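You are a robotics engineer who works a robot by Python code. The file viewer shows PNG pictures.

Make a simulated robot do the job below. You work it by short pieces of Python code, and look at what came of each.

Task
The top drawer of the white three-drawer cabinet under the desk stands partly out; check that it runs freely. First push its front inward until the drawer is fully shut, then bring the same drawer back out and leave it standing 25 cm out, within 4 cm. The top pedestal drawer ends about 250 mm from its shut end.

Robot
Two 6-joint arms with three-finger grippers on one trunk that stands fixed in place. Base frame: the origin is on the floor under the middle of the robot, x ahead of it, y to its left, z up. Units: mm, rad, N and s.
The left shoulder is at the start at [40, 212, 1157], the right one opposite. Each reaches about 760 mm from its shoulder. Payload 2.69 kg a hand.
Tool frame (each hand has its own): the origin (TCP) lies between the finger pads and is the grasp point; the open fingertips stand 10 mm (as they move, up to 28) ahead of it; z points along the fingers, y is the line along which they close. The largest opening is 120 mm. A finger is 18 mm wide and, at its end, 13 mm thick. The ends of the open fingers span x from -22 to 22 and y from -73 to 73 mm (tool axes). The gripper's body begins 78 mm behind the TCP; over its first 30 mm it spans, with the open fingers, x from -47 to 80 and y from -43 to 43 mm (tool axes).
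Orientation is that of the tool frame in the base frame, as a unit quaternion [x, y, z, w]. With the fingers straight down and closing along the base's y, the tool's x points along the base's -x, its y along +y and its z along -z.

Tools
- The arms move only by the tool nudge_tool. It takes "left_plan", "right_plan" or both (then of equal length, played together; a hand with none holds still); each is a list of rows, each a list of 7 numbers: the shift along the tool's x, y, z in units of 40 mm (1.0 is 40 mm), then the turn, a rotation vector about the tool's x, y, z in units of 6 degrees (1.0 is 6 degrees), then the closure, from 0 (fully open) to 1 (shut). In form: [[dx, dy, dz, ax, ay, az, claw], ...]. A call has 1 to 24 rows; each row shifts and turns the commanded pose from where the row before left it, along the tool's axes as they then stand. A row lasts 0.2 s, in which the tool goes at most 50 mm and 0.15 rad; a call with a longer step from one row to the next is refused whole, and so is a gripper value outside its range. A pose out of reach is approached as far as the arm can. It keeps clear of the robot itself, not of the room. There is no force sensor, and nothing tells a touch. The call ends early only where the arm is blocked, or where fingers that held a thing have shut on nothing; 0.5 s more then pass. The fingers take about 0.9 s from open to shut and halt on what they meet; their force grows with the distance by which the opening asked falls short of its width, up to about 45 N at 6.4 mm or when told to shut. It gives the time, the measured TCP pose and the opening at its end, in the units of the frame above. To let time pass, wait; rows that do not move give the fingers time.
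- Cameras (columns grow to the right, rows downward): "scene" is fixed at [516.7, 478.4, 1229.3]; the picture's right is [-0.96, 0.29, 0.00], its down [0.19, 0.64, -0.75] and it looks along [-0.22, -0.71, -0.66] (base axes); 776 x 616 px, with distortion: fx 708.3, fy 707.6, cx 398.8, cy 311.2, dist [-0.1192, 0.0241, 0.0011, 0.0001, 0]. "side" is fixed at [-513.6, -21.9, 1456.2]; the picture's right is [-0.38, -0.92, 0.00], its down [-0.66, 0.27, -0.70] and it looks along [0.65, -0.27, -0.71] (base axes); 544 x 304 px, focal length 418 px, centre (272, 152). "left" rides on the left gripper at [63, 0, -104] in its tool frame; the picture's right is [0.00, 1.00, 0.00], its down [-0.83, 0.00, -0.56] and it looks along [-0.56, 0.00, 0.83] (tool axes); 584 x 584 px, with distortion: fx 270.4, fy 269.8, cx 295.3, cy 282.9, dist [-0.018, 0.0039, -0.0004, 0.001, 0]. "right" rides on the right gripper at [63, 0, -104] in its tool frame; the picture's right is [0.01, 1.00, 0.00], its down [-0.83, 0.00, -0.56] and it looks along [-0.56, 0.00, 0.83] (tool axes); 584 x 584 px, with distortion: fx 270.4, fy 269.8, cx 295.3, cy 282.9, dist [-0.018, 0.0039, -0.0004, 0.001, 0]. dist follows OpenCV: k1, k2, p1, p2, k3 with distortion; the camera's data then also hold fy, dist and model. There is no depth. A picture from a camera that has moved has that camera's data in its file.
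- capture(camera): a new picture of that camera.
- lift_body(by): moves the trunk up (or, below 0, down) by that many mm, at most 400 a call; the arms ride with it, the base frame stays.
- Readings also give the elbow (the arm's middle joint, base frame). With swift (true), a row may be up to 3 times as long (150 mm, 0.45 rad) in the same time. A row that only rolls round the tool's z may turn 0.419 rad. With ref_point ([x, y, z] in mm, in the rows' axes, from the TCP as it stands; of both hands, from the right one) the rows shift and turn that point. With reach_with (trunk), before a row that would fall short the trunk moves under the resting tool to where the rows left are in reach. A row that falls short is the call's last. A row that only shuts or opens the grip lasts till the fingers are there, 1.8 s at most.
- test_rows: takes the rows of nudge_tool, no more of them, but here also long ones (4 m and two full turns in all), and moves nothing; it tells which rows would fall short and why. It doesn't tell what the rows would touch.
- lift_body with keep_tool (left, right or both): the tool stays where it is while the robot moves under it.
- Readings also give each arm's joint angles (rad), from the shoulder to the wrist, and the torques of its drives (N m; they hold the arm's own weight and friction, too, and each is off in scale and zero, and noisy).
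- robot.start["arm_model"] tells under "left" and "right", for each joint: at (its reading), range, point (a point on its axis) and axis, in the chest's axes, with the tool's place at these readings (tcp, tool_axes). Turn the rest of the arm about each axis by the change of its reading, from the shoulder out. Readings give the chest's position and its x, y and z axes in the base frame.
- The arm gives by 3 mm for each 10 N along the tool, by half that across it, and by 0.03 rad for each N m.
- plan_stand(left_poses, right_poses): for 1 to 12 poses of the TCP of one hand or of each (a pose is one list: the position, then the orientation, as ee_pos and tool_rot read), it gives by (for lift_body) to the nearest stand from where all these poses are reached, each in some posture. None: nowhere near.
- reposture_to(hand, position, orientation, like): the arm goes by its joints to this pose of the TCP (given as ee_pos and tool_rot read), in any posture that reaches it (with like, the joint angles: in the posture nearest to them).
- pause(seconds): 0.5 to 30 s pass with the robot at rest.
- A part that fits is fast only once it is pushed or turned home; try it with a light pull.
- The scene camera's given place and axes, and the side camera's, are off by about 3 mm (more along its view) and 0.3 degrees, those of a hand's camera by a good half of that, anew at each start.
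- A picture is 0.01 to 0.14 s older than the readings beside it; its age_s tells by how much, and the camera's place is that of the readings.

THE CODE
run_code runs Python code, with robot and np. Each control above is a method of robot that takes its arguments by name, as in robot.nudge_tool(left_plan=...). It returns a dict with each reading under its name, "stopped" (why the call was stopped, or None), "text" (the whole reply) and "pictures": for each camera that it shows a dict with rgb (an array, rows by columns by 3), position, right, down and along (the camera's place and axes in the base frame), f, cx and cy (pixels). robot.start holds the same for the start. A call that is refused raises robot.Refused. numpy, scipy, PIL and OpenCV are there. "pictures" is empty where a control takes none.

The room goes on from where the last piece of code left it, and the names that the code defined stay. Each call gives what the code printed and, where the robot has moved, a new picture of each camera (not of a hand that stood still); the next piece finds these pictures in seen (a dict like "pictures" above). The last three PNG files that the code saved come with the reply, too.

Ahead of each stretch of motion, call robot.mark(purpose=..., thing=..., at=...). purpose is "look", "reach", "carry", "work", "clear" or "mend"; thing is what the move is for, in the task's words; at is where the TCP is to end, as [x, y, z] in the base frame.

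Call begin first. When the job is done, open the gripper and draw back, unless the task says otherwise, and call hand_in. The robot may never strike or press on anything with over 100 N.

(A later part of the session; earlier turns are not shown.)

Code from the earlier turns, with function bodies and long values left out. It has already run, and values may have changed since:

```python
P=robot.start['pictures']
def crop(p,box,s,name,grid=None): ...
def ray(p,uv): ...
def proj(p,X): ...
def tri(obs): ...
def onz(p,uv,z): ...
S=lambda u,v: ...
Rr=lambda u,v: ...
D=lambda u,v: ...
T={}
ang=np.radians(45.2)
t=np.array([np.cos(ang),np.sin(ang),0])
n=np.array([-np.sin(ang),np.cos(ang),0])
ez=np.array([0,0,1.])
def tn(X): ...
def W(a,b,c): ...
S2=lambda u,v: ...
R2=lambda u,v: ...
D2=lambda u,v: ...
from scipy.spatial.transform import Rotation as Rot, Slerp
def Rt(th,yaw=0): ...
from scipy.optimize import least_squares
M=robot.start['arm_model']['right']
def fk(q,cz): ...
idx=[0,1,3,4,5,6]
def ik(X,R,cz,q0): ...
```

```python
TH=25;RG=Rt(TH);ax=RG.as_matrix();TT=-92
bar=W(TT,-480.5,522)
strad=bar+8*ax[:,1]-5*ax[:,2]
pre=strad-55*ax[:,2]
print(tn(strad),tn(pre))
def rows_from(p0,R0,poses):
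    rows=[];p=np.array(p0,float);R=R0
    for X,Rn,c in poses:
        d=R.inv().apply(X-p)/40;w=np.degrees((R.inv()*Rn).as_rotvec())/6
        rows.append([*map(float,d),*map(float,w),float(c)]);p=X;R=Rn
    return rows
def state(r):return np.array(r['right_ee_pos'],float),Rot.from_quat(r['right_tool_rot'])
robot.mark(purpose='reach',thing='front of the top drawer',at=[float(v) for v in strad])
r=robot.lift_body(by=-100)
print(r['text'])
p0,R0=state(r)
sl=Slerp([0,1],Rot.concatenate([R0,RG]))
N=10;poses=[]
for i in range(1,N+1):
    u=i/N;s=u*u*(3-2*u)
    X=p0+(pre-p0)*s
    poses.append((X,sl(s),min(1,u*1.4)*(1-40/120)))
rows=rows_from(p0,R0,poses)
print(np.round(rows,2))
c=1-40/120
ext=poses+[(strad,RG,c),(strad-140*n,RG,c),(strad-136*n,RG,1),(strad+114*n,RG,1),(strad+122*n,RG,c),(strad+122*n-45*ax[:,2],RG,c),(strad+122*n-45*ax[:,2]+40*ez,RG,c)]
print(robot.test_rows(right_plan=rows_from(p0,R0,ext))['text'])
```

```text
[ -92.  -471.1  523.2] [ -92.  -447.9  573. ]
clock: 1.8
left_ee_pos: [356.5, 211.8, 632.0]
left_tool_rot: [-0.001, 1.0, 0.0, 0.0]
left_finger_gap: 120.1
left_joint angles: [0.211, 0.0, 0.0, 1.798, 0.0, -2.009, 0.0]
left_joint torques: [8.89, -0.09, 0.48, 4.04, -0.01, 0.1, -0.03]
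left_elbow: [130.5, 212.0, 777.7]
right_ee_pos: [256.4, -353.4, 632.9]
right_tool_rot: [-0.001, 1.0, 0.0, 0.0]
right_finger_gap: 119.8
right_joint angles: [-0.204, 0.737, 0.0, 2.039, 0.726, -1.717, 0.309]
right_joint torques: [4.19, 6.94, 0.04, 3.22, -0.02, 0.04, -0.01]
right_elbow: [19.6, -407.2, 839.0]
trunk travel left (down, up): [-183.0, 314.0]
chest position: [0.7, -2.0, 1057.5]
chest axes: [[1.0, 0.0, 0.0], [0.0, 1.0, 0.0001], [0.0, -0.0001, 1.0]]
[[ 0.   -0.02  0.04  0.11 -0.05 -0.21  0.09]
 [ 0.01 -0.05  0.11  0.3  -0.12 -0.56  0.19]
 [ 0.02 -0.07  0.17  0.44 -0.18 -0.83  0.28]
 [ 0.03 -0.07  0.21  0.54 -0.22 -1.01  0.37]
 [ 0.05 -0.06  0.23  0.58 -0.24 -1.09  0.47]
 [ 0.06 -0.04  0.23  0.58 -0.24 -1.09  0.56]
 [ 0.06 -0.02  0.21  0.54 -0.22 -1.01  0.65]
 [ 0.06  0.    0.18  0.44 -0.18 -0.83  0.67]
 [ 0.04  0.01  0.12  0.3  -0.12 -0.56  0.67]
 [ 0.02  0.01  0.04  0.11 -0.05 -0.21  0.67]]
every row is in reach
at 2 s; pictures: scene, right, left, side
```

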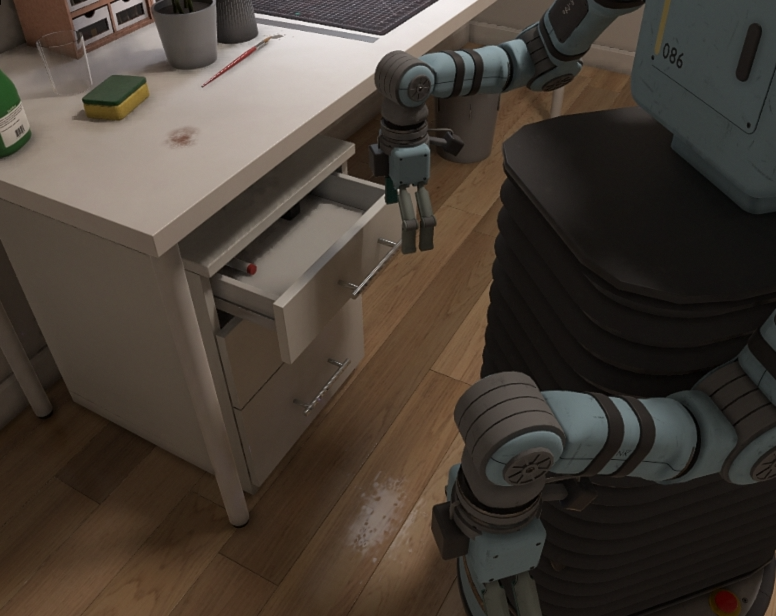

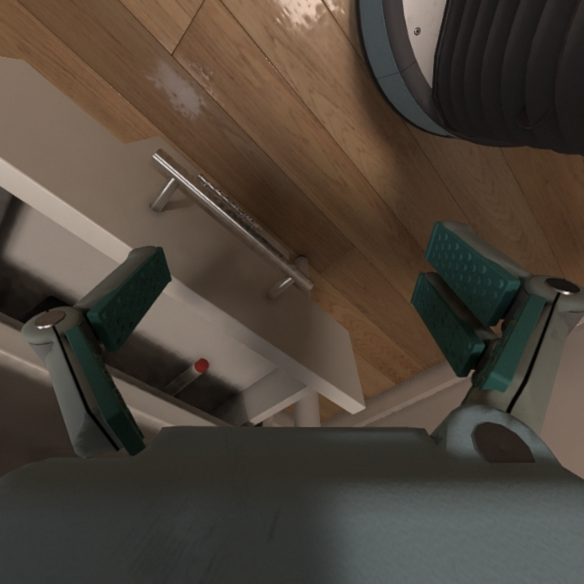

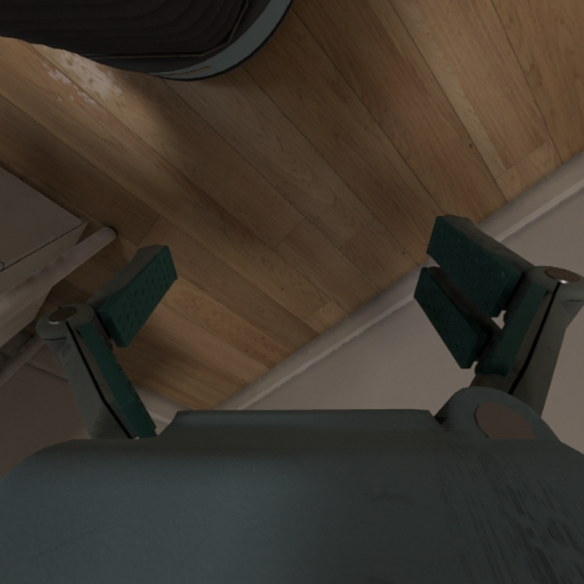

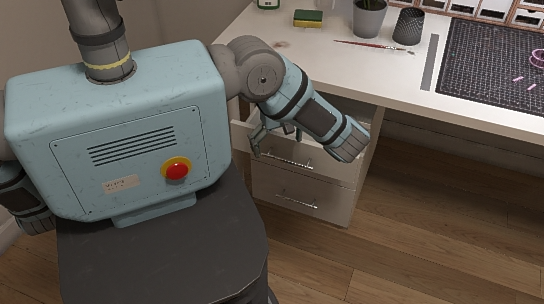

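```python
P1=dict(seen)
print(proj(P1['right'],np.array([T['hL'],T['hR'],T['postL'],T['postR'],T['topoutL']])))
r=robot.nudge_tool(right_plan=rows)
print(r['text'])
p,R=state(r);print(tn(p),np.degrees((R.inv()*RG).as_rotvec()))
cmd=(pre.copy(),RG)
```

```text
[[310.8631715  284.61175999]
 [152.87934362 151.38819461]
 [270.01112849 294.35599464]
 [153.10632524 204.07334411]
 [364.85979941 405.7093619 ]]
clock: 4.1
left_ee_pos: [356.6, 211.9, 631.5]
left_tool_rot: [-0.001, 1.0, 0.0, 0.0]
left_finger_gap: 120.1
left_joint angles: [0.211, 0.0, 0.0, 1.798, 0.0, -2.009, 0.0]
left_joint torques: [9.0, -0.45, 0.32, 4.26, -0.08, 0.02, -0.04]
left_elbow: [126.7, 213.4, 777.8]
right_ee_pos: [252.7, -380.5, 572.4]
right_tool_rot: [-0.373, 0.903, -0.197, 0.083]
right_finger_gap: 39.3
right_joint angles: [-0.452, 0.496, 0.0, 2.004, 0.072, -1.278, -0.515]
right_joint torques: [1.15, 5.67, 0.23, 4.87, -0.48, 0.29, 0.05]
right_elbow: [-47.1, -351.4, 812.0]
right joints allow a turn about the tool's z of: [3.491, -2.443]
trunk travel left (down, up): [-183.0, 314.0]
chest position: [0.9, -2.1, 1057.6]
chest axes: [[1.0, 0.0, -0.0002], [0.0, 1.0, 0.0002], [0.0002, -0.0002, 1.0]]
[ -91.9 -447.4  572.4] [ 0.31623251  0.03694603 -0.32051749]
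at 4 s; pictures: scene, right, side
```

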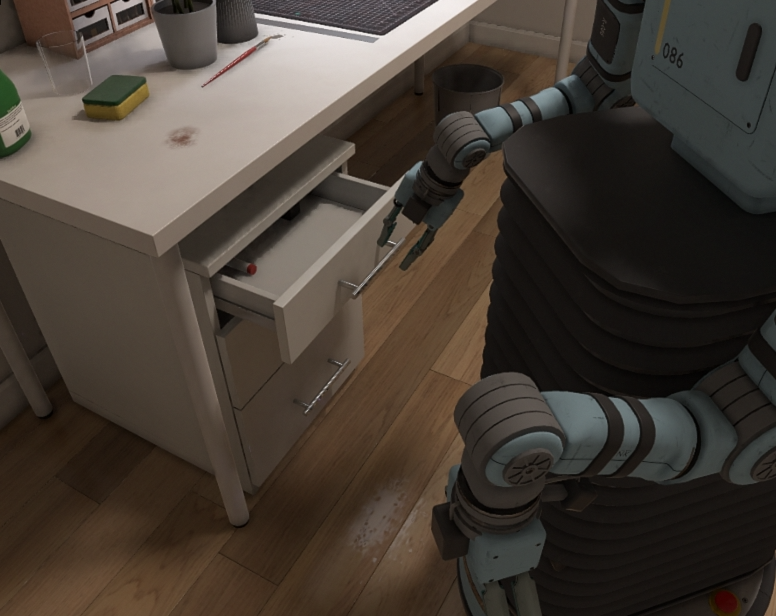

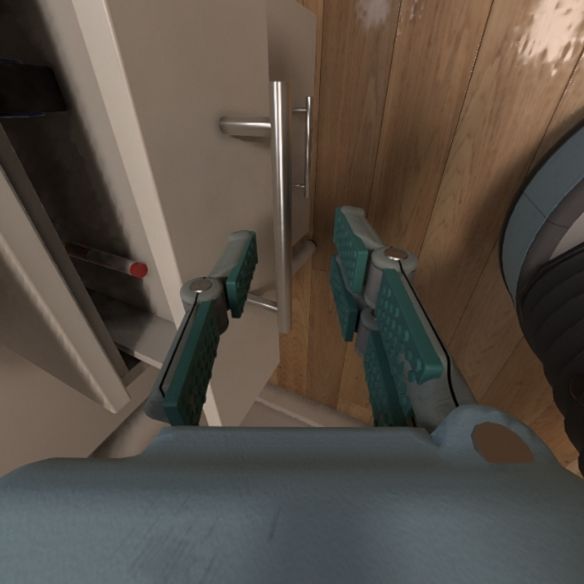

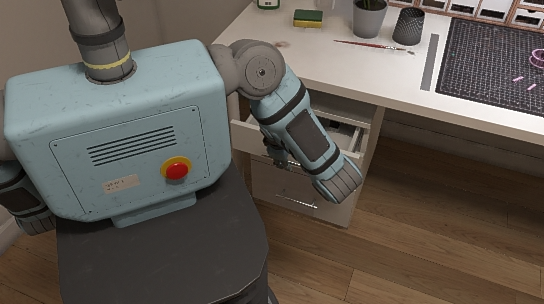

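```python
P2=dict(seen)
print(proj(P2['right'],np.array([T['hL'],T['hR'],T['postL'],T['postR'],T['topoutL']])))
crop(P2['right'],(160,60,440,360),4,'c1.png')
crop(P1['right'],(130,130,380,430),4,'c2.png')
crop(P2['scene'],(320,130,480,310),6,'c3.png')
```

```text
[[286.3823933  328.14085787]
 [277.38677241  72.70080692]
 [246.3960903  297.03956844]
 [224.34495728 117.540109  ]
 [226.83113209 442.49581607]]
at 4 s; pictures: c1.png, c2.png, c3.png
```

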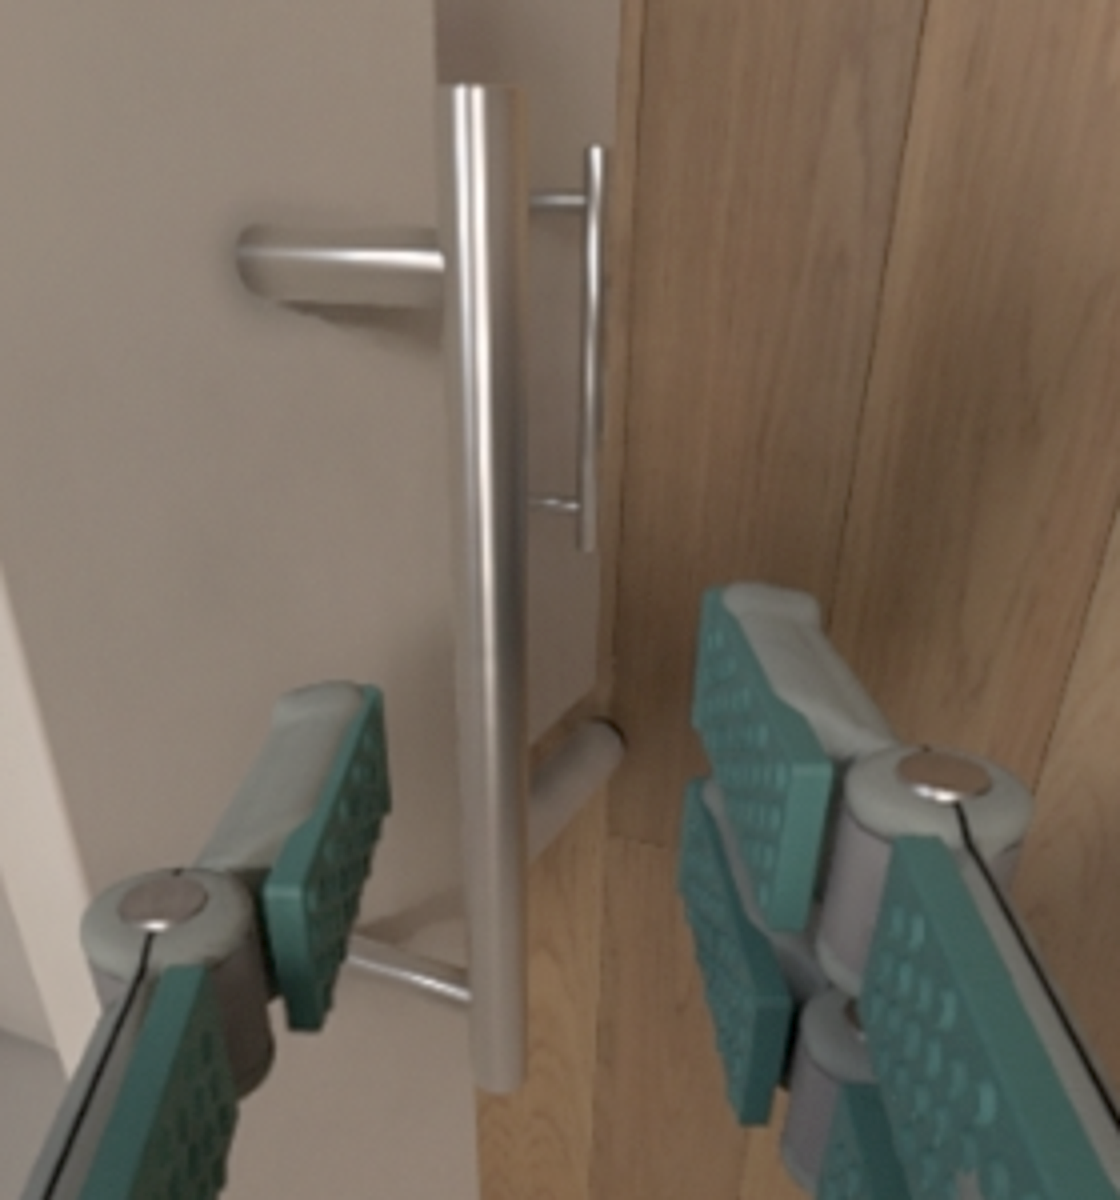

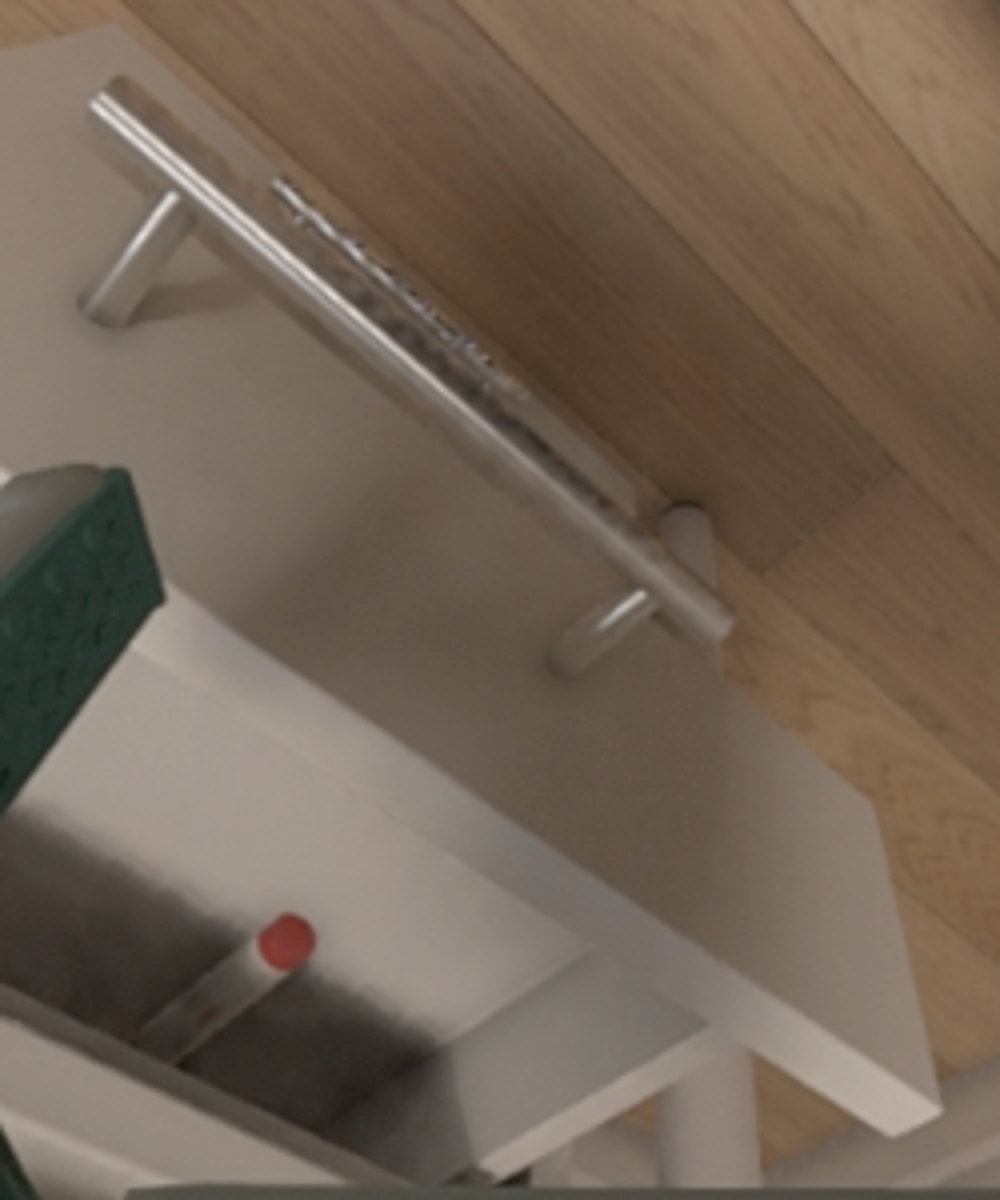

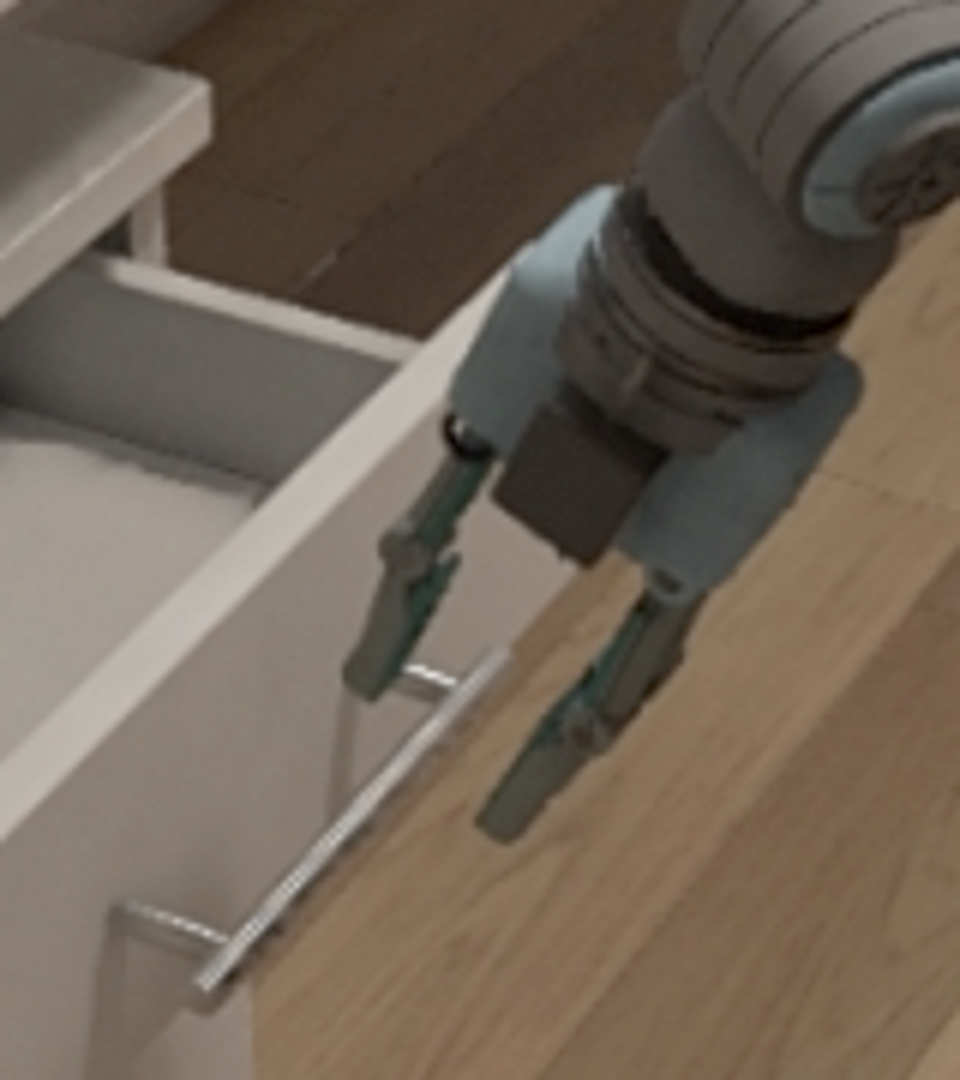

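```python
A2=lambda u,v:(P2['right'],(160+(u+.5)/4-.5,60+(v+.5)/4-.5))
A1=lambda u,v:(P1['right'],(130+(u+.5)/4-.5,130+(v+.5)/4-.5))
o={'hL':[A2(498,1082),A1(722,633),Rr(920,612),S(655,664)],'hR':[A2(483,88),A1(106,93),Rr(590,300),S(857,438)],
'postR':[A2(258,262),A1(103,312),Rr(577,418),S(758,442)],'postL':[A1(563,662),Rr(826,634),S(600,609)],
'topoutL':[A1(942,1108),Rr(1048,897),S(372,712)],'botL':[A1(872,802),Rr(1020,757),S(403,935),(P2['right'],(279,362))],
'h3R':[A2(597,147),S(638,920),D(535,637)],'h3L':[A2(586,549),S(465,1135),D(330,577)]}
for k,v in o.items():
    X,e=tri(v);X2,e2=tri([a for a in v if a[0] is not P['scene']]);print(k,tn(X),e,tn(X2),e2,'tool',R.inv().apply(X-p).round(1))
def ontool(q,axis,val):
    o_,r_=ray(*q);o_=R.inv().apply(o_-p);r_=R.inv().apply(r_);return (o_+r_*(val-o_[axis])/r_[axis]).round(1)
for nm,q in dict(padtip=A2(381,688),backtip=A2(280,700),padbase=A2(303,890),knuckle=A2(163,900),knout=A2(82,930)).items():print(nm,ontool(q,0,9))
```

```text
hL [ 5.000e-01 -4.812e+02  5.229e+02] [0.6, 1.5, 0.9, 1.4] [  -0.8 -480.7  525.2] [0.3, 1.1, 0.9] tool [-92.5  -9.5  59.2]
hR [-164.7 -478.9  524.7] [0.7, 0.8, 0.3, 0.6] [-164.2 -477.6  528.2] [0.6, 0.5, 0.3] tool [72.7 -9.1 56.5]
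postR [-145.5 -516.4  522.7] [0.8, 1.2, 1.2, 1.0] [-145.3 -514.3  526.8] [0.6, 1.0, 0.9] tool [ 53.4 -42.2  73.9]
postL [ -19.8 -517.4  520.7] [0.6, 0.6, 0.1] [ -22.1 -514.3  526.9] [0.1, 0.1] tool [-72.3 -41.6  76.3]
topoutL [ 122.4 -520.8  575.9] [1.1, 0.8, 0.3] [ 117.3 -518.1  580.4] [0.4, 0.4] tool [-214.6  -66.9   27.6]
botL [ 123.5 -520.8  464.5] [2.0, 2.1, 0.2, 0.8] [ 124.8 -521.5  463.1] [2.1, 1.9, 0.9] tool [-215.5  -20.4  128.9]
h3R [-167.3 -609.1  170.5] [1.7, 2.3, 2.5] [-167.2 -610.9  169.8] [1.8, 1.8] tool [ 75.8  20.5 432.7]
h3L [  -1.5 -608.   169.8] [2.5, 1.6, 1.0] [   1.9 -614.8  159.3] [0.7, 0.7] tool [-90.   22.7 433. ]
padtip [  9.  -21.7  22.8]
backtip [  9.  -33.7  19. ]
padbase [  9.  -23.  -23.3]
knuckle [  9.  -35.2 -25. ]
knout [  9.  -40.8 -29.6]
at 4 s; pictures: none, as the robot has not moved
```

```python
S3=lambda u,v:(P2['scene'],(320+(u+.5)/6-.5,130+(v+.5)/6-.5))
for q in [S3(600,188),S3(515,262),S3(450,395),S3(380,545),S3(345,675),S3(685,30),S3(640,150)]:
    for xx in (-15,15):
        v=ontool(q,0,xx);print(v,tn(W(TT,-611,523.2)+RG.apply(v)),end='  ')
    print()
```

```text
[ -15.   -34.1 -165.5] [ -77.  -572.   687.6]  [  15.   -39.7 -142.2] [-107.  -586.9  668.9]  
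[ -15.   -43.3 -132.9] [ -77.  -594.1  661.9]  [  15.   -49.2 -108.3] [-107.  -609.8  642.1]  
[-15.  -41.7 -87.1] [ -77.  -612.   619.8]  [ 15.  -47.5 -60.9] [-107.  -628.3  598.5]  
[-15.  -38.9 -32.6] [ -77.  -632.5  569.2]  [ 15.  -44.7  -4.2] [-107.  -649.7  545.9]  
[-15.  -30.5  12.5] [ -77.  -643.9  524.8]  [ 15.  -35.9  42.6] [-107.  -661.5  499.8]  
[ -15.   -34.8 -215.2] [ -77.  -551.6  732.9]  [  15.   -40.3 -193.9] [-107.  -565.6  716. ]  
[ -15.   -30.3 -181. ] [ -77. -562.  700.]  [  15.   -35.7 -158.3] [-107.  -576.5  681.8]
at 4 s; pictures: none, as the robot has not moved
```

```python
def go(poses):
    global cmd
    r=robot.nudge_tool(right_plan=rows_from(cmd[0],cmd[1],poses))
    cmd=(poses[-1][0].copy(),poses[-1][1])
    p,R=state(r)
    print('stopped',r['stopped'],'cmd',tn(cmd[0]),'is',tn(p),'rot err',np.degrees((R.inv()*cmd[1]).as_rotvec()).round(2),'gap',r['right_finger_gap'],'tq',r['right_joint torques'],'q',r['right_joint angles'])
    return r
def line(a,b,N,c):
    return [(a+(b-a)*((i/N)**2*(3-2*i/N)),RG,c) for i in range(1,N+1)]
r=go(line(pre,strad,5,c))
if r['stopped'] is None and np.linalg.norm(state(r)[0]-strad)<3:
    shut=W(TT,-609,523.2)
    robot.mark(purpose='work',thing='front of the top drawer: push it fully shut',at=[float(v) for v in shut])
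    ns=[-475,-480,-486,-495,-508,-523,-538,-553,-567,-579,-588,-595,-600,-604,-607,-609]
    r=go([(W(TT,v,523.2),RG,c) for v in ns])
print(r['text'])
```

```text
stopped None cmd [ -92.  -471.1  523.2] is [ -92.6 -471.1  522.5] rot err [ 0.04  0.12 -0.03] gap 39.3 tq [2.92, 5.01, 0.19, 4.03, -0.49, 0.39, -0.01] q [-0.354, 0.438, 0.0, 1.721, 0.056, -1.08, -0.597]
stopped None cmd [ -92.  -609.   523.2] is [ -91.6 -608.5  522.5] rot err [ 0.23  0.3  -0.12] gap 40.1 tq [7.32, 10.35, 0.05, 4.48, -0.59, 0.78, 0.04] q [0.068, 0.553, 0.0, 1.168, 0.298, -0.941, -0.881]
clock: 9.0
left_ee_pos: [356.6, 211.8, 631.5]
left_tool_rot: [-0.001, 1.0, 0.0, 0.0]
left_finger_gap: 120.1
left_joint angles: [0.211, 0.0, 0.0, 1.796, 0.0, -2.007, 0.0]
left_joint torques: [9.25, -1.03, 0.35, 4.54, -0.04, 0.07, -0.07]
left_elbow: [126.7, 213.4, 777.8]
right_ee_pos: [367.2, -493.8, 522.5]
right_tool_rot: [-0.375, 0.902, -0.197, 0.085]
right_finger_gap: 40.1
right_joint angles: [0.068, 0.553, 0.0, 1.168, 0.298, -0.941, -0.881]
right_joint torques: [7.32, 10.35, 0.05, 4.48, -0.59, 0.78, 0.04]
right_elbow: [87.9, -366.5, 810.8]
right joints allow a turn about the tool's z of: [3.84, -2.094]
trunk travel left (down, up): [-183.0, 314.0]
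chest position: [1.0, -2.2, 1057.5]
chest axes: [[1.0, 0.0001, -0.0003], [-0.0001, 1.0, 0.0003], [0.0003, -0.0003, 1.0]]
at 9 s; pictures: scene, right, side
```

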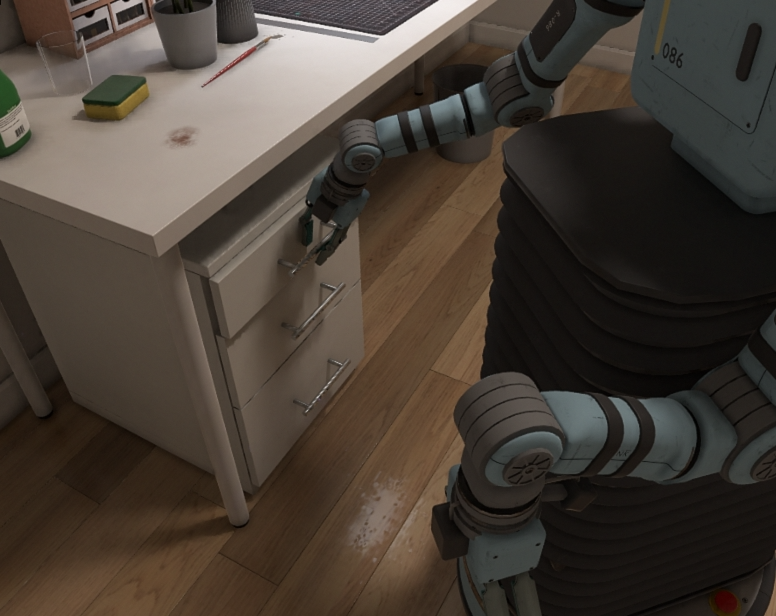

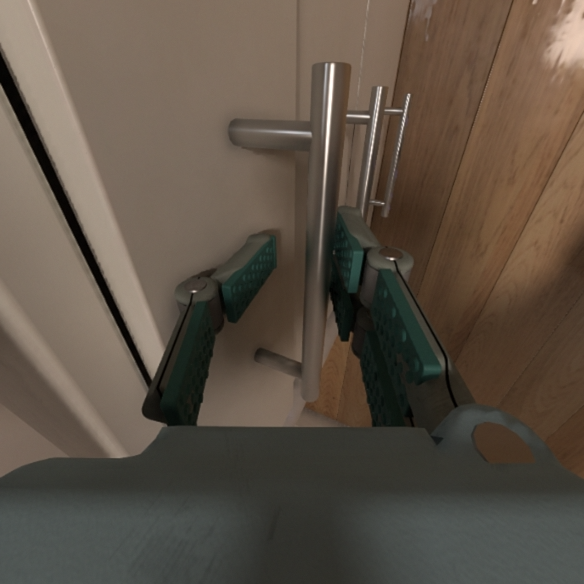

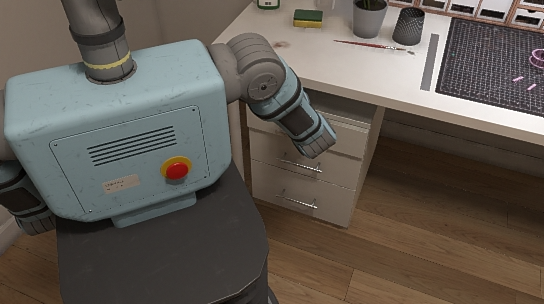

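```python
P3=dict(seen)
crop(P3['scene'],(180,200,380,430),5,'c1.png')
crop(P3['right'],(160,40,440,420),3,'c2.png')
p,R=state(r)
for uv in [(331.5,66),(311,397)]:
    X=onz(P3['right'],uv,523);print(tn(X),R.inv().apply(X-p))
print('post',tn(onz(P3['right'],(236,133),523)))
print('front bottom',tn(onz(P3['right'],(297,30),465)),tn(onz(P3['right'],(295,300),465)))
```

```text
[-164.3 -598.   523. ] [72.61952854  9.16254936 -5.22624247]
[ 1.000e-01 -5.978e+02  5.230e+02] [-91.75639271   9.66082587  -4.44445576]
post [-145.4 -634.4  523. ]
front bottom [-183.6 -636.   465. ] [ -24.5 -636.1  465. ]
at 9 s; pictures: c1.png, c2.png
```

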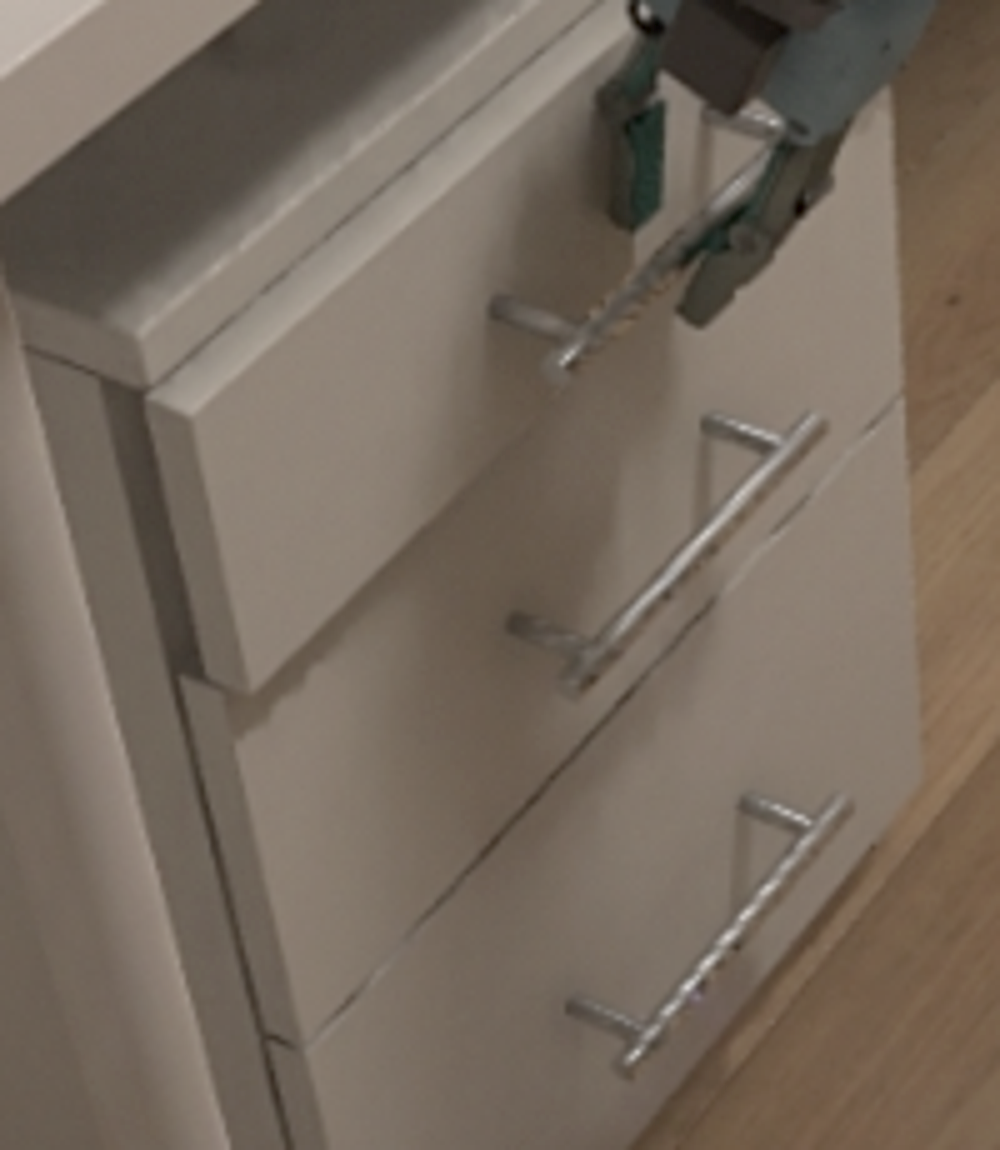

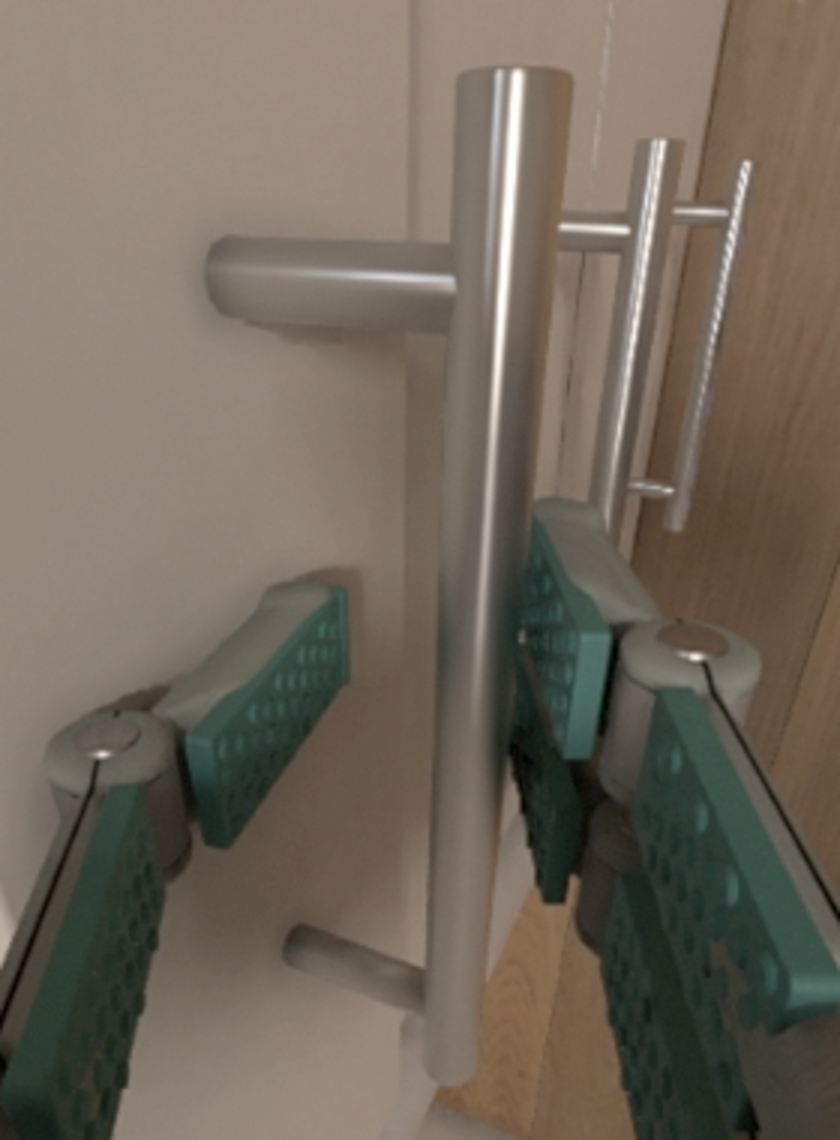

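```python
shut=W(TT,-621.5,523.2)
robot.mark(purpose='work',thing='front of the top drawer: push it fully shut',at=[float(v) for v in shut])
r=go([(W(TT,v,523.2),RG,c) for v in (-612.5,-616.5,-619.5,-621.5)])
P4={k:robot.capture(camera=k)['pictures'][k] for k in ('scene','right')}
crop(P4['scene'],(180,200,380,430),5,'c1.png')
crop(P4['right'],(160,40,440,420),3,'c2.png')
```

```text
stopped None cmd [ -92.  -621.5  523.2] is [ -92.  -620.5  523.3] rot err [-0.1   0.2   0.06] gap 40.1 tq [8.67, 8.77, 0.15, 4.14, -0.36, 1.0, -0.04] q [0.119, 0.555, 0.0, 1.091, 0.311, -0.916, -0.922]
at 10 s; pictures: scene, right, side, c1.png, c2.png
```

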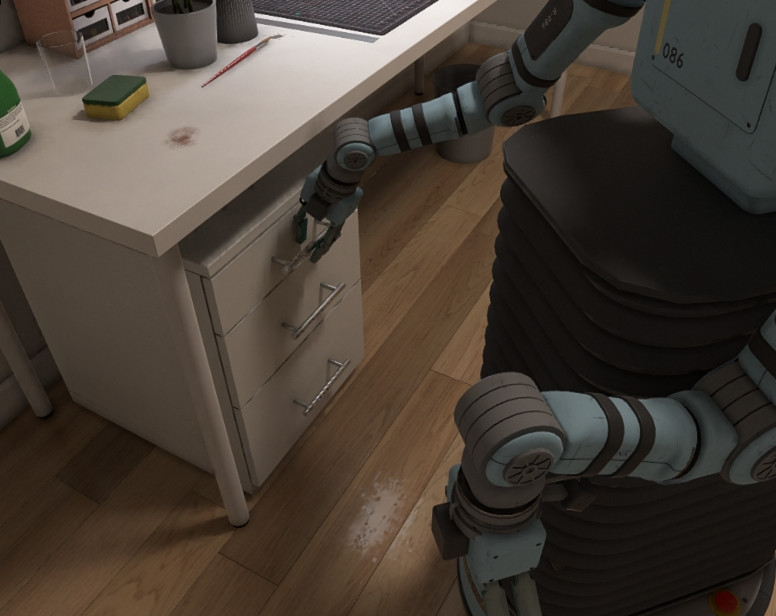

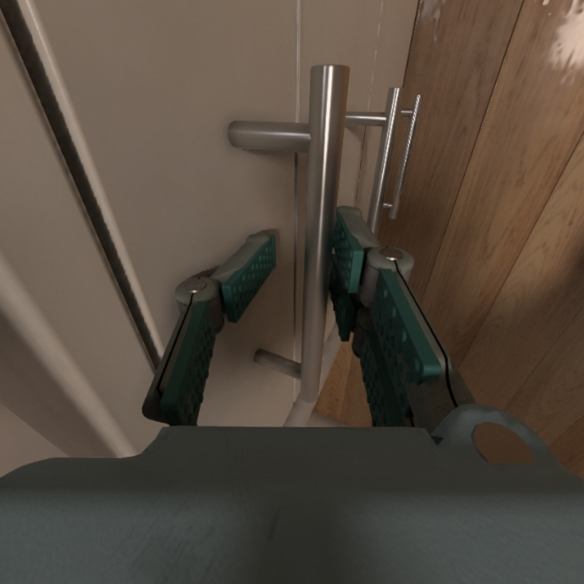

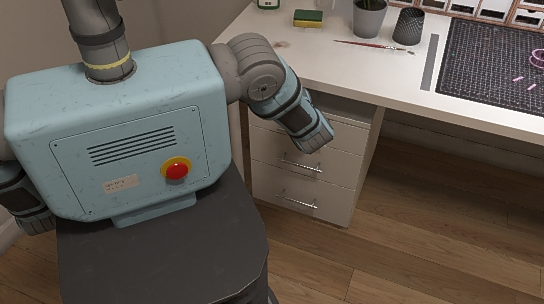

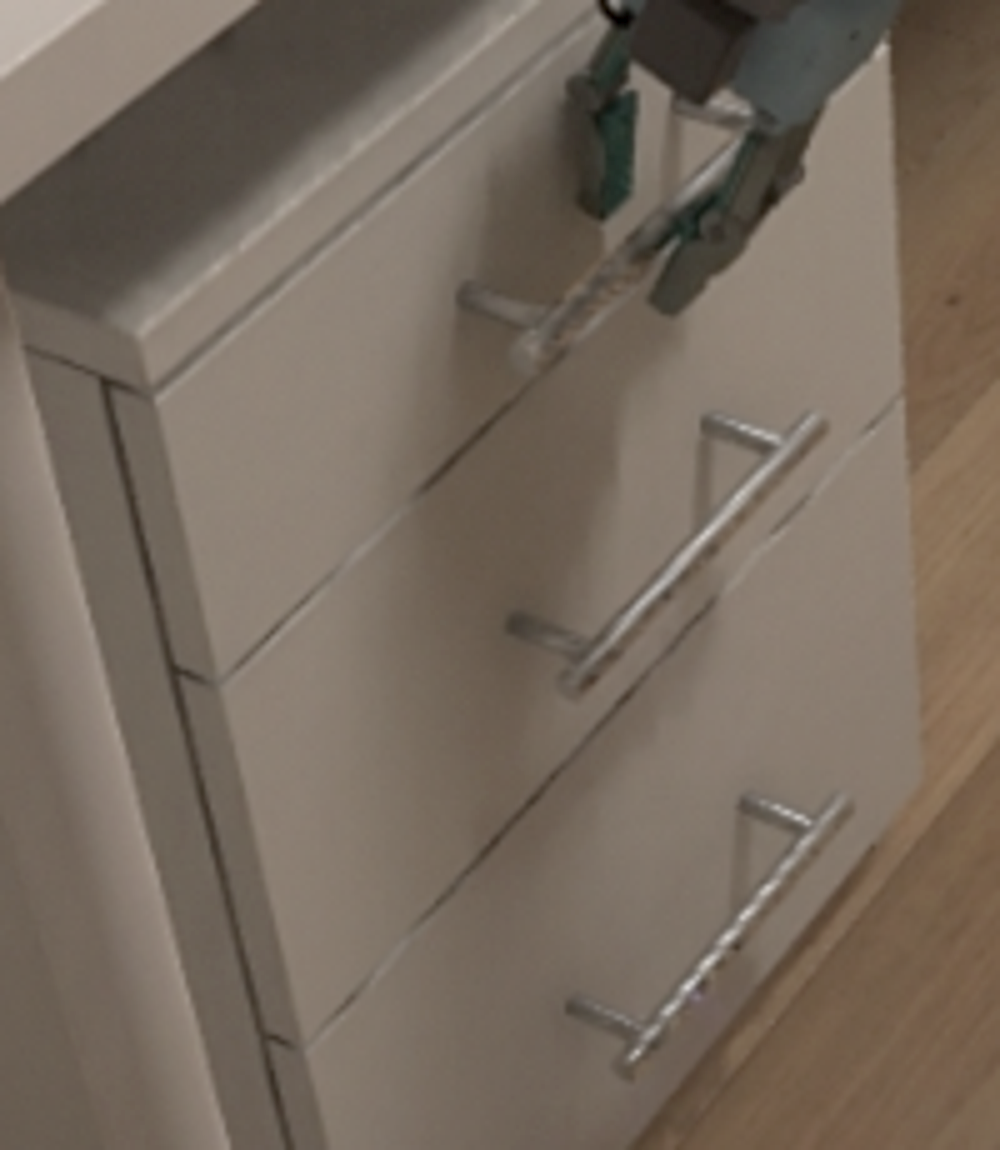

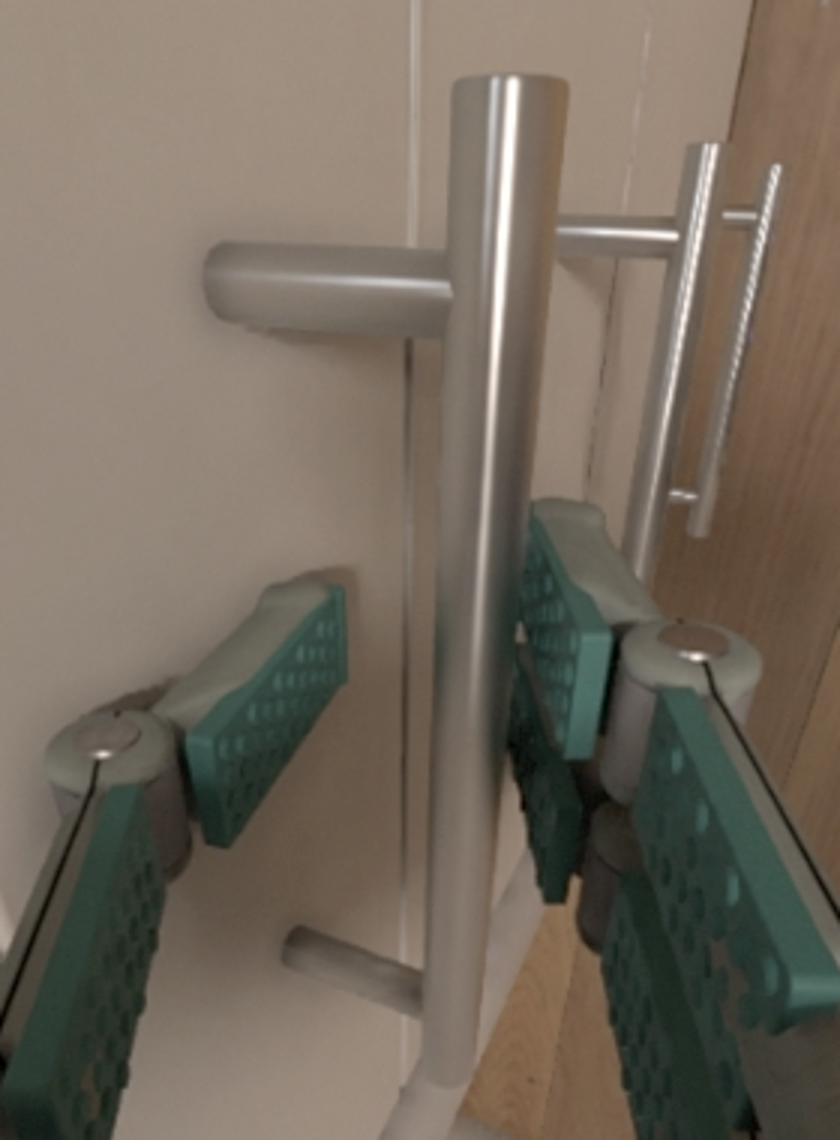

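```python
g=W(TT,-610,523.2)
robot.mark(purpose='reach',thing='handle of the top drawer',at=[float(v) for v in g])
r=go([(W(TT,-615.5,523.2),RG,0.72),(g,RG,0.85),(g,RG,1.0)])
```

```text
stopped None cmd [ -92.  -610.   523.2] is [ -91.5 -609.5  522.4] rot err [ 0.16  0.13 -0.19] gap 11.0 tq [7.75, 10.74, 0.01, 4.5, -0.75, 0.8, 0.03] q [0.077, 0.55, 0.0, 1.152, 0.293, -0.934, -0.883]
at 12 s; pictures: scene, right, side
```

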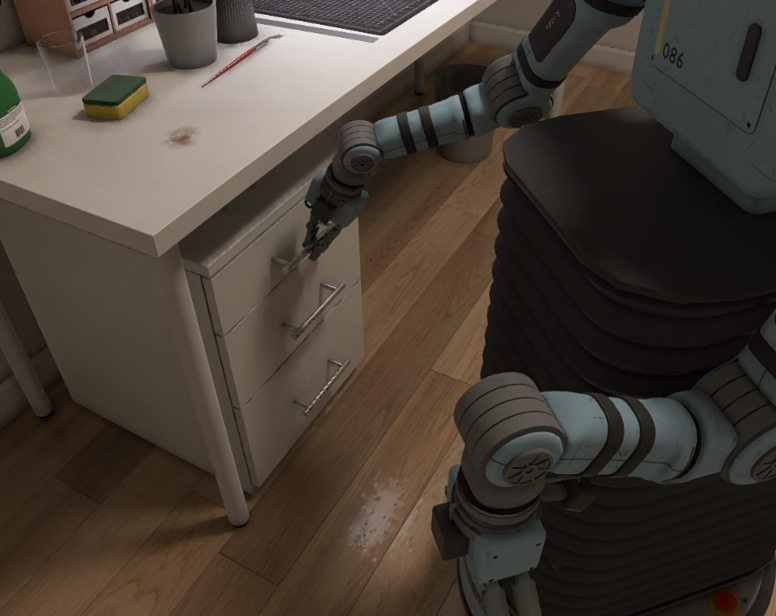

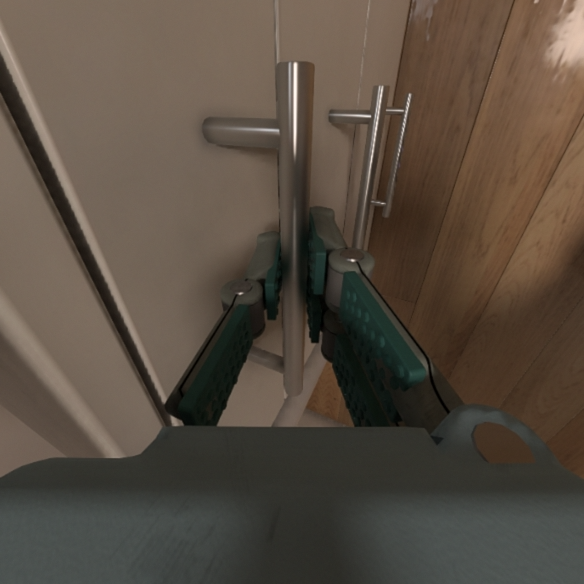

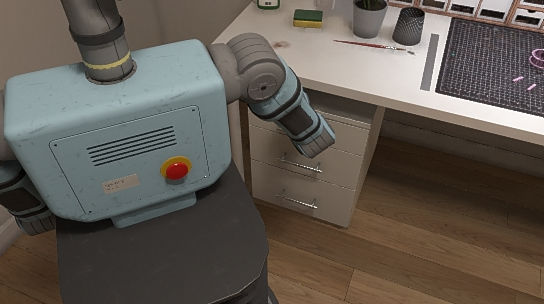

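```python
p_shut=state(r)[0]
out=g+250*n
poses=line(g,out,16,1.0)
tr=robot.test_rows(right_plan=rows_from(cmd[0],cmd[1],poses))['text'];print(tr)
if 'every row is in reach' in tr:
    robot.mark(purpose='work',thing='top drawer: pull it 25 cm out',at=[float(v) for v in out])
    r=go(poses);print(r['text']);print('travel',tn(state(r)[0]-p_shut))
```

```text
every row is in reach
stopped None cmd [ -92.  -360.   523.2] is [ -90.3 -362.1  522.3] rot err [-0.43  0.03 -0.12] gap 11.0 tq [-3.3, 2.04, -0.01, 4.55, -0.52, -0.62, 0.07] q [-0.602, 0.175, 0.0, 1.943, -0.229, -1.061, -0.581]
clock: 15.3
left_ee_pos: [356.4, 212.6, 631.8]
left_tool_rot: [-0.001, 1.0, 0.0, -0.001]
left_finger_gap: 120.1
left_joint angles: [0.211, 0.0, 0.0, 1.796, 0.0, -2.007, 0.0]
left_joint torques: [9.04, -0.32, 0.53, 4.28, -0.03, 0.07, -0.07]
left_elbow: [126.7, 213.4, 777.8]
right_ee_pos: [193.3, -319.2, 522.3]
right_tool_rot: [-0.374, 0.901, -0.203, 0.085]
right_finger_gap: 11.0
right_joint angles: [-0.602, 0.175, 0.0, 1.943, -0.229, -1.061, -0.581]
right_joint torques: [-3.3, 2.04, -0.01, 4.55, -0.52, -0.62, 0.07]
right_elbow: [-100.5, -262.1, 802.8]
right joints allow a turn about the tool's z of: [3.491, -2.269]
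trunk travel left (down, up): [-183.0, 314.0]
chest position: [1.2, -2.2, 1057.6]
chest axes: [[1.0, -0.0001, -0.0006], [0.0001, 1.0, 0.0003], [0.0006, -0.0003, 1.0]]
travel [ 1.200e+00  2.474e+02 -1.000e-01]
at 15 s; pictures: scene, right, side
```

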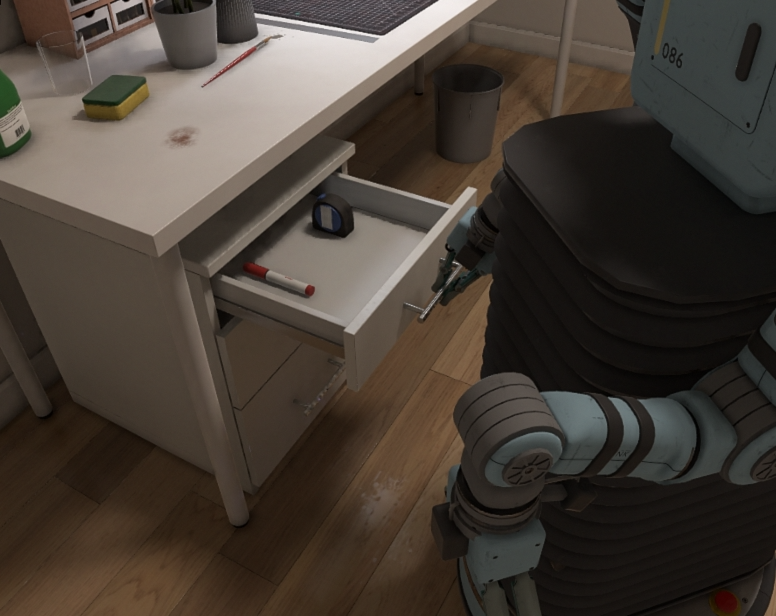

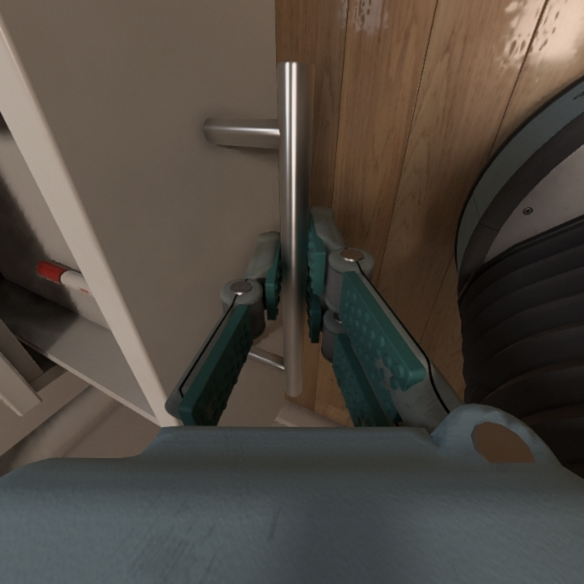

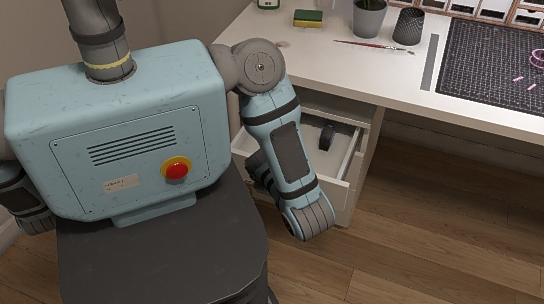

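```python
P5=dict(seen)
print('front corner now',tn(onz(P5['scene'],(354,334),576)),'shut',tn(onz(P4['scene'],(180+158/5,200+402/5),576)))
cg=lambda gap:1-gap/120
way=[(-359,523.2,25,34),(-358,523.2,25,34),(-357.5,523.2,25,34),(-354,531,25,34),(-347,546,24.5,34),(-338,564,22.5,45),(-330,581,20,72),(-324,594,17.5,100),(-321,600,16,120)]
poses=[(W(TT,a,b),Rt(th),cg(gp)) for a,b,th,gp in way]
q=r['right_joint angles']
for (X,Rn,_),w in zip(poses,way):
    gp=w[3];zt=np.interp(gp,[0,40,120],[25,23,10])
    q,e=ik(X,Rn,1057.6,q)
    print(tn(X+Rn.apply([0,-gp/2-13,zt])),tn(X+Rn.apply([0,-gp/2,zt])),'bar',Rn.inv().apply(W(TT,-362.5,523)-X).round(1),q[3].round(2),fk(q,1057.6)[2][3].round())
print(robot.test_rows(right_plan=rows_from(cmd[0],cmd[1],poses))['text'])
```

```text
front corner now [ 122.3 -404.5  576. ] shut [ 121.8 -648.8  576. ]
[ -92.  -396.   514.8] [ -92.  -384.3  509.3] bar [-0.  -3.1  1.7] 1.95 [-102. -264.  805.]
[ -92.  -395.   514.8] [ -92.  -383.3  509.3] bar [ 0.  -4.   2.1] 1.95 [-103. -263.  805.]
[ -92.  -394.5  514.8] [ -92.  -382.8  509.3] bar [ 0.  -4.4  2.3] 1.95 [-103. -262.  805.]
[ -92.  -391.   522.6] [ -92.  -379.3  517.1] bar [-0.  -4.3 10.8] 1.99 [-107. -261.  807.]
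[ -92.  -384.   537.2] [ -92.  -372.1  531.8] bar [ 0.  -4.6 27.4] 2.07 [-114. -260.  812.]
[ -92.  -379.3  557.1] [ -92.  -367.3  552.1] bar [-0.  -6.9 47.3] 2.17 [-120. -264.  816.]
[ -92.  -382.1  581. ] [ -92.  -369.9  576.6] bar [  0.  -10.7  65.6] 2.26 [-121. -271.  818.]
[ -92.  -388.1  600.3] [ -92.  -375.7  596.4] bar [  0.  -15.4  79.3] 2.32 [-120. -280.  820.]
[ -92.  -393.9  610.5] [ -92.  -381.4  606.9] bar [ -0.  -18.7  85.5] 2.35 [-118. -286.  820.]
every row is in reach
at 15 s; pictures: scene, side
```

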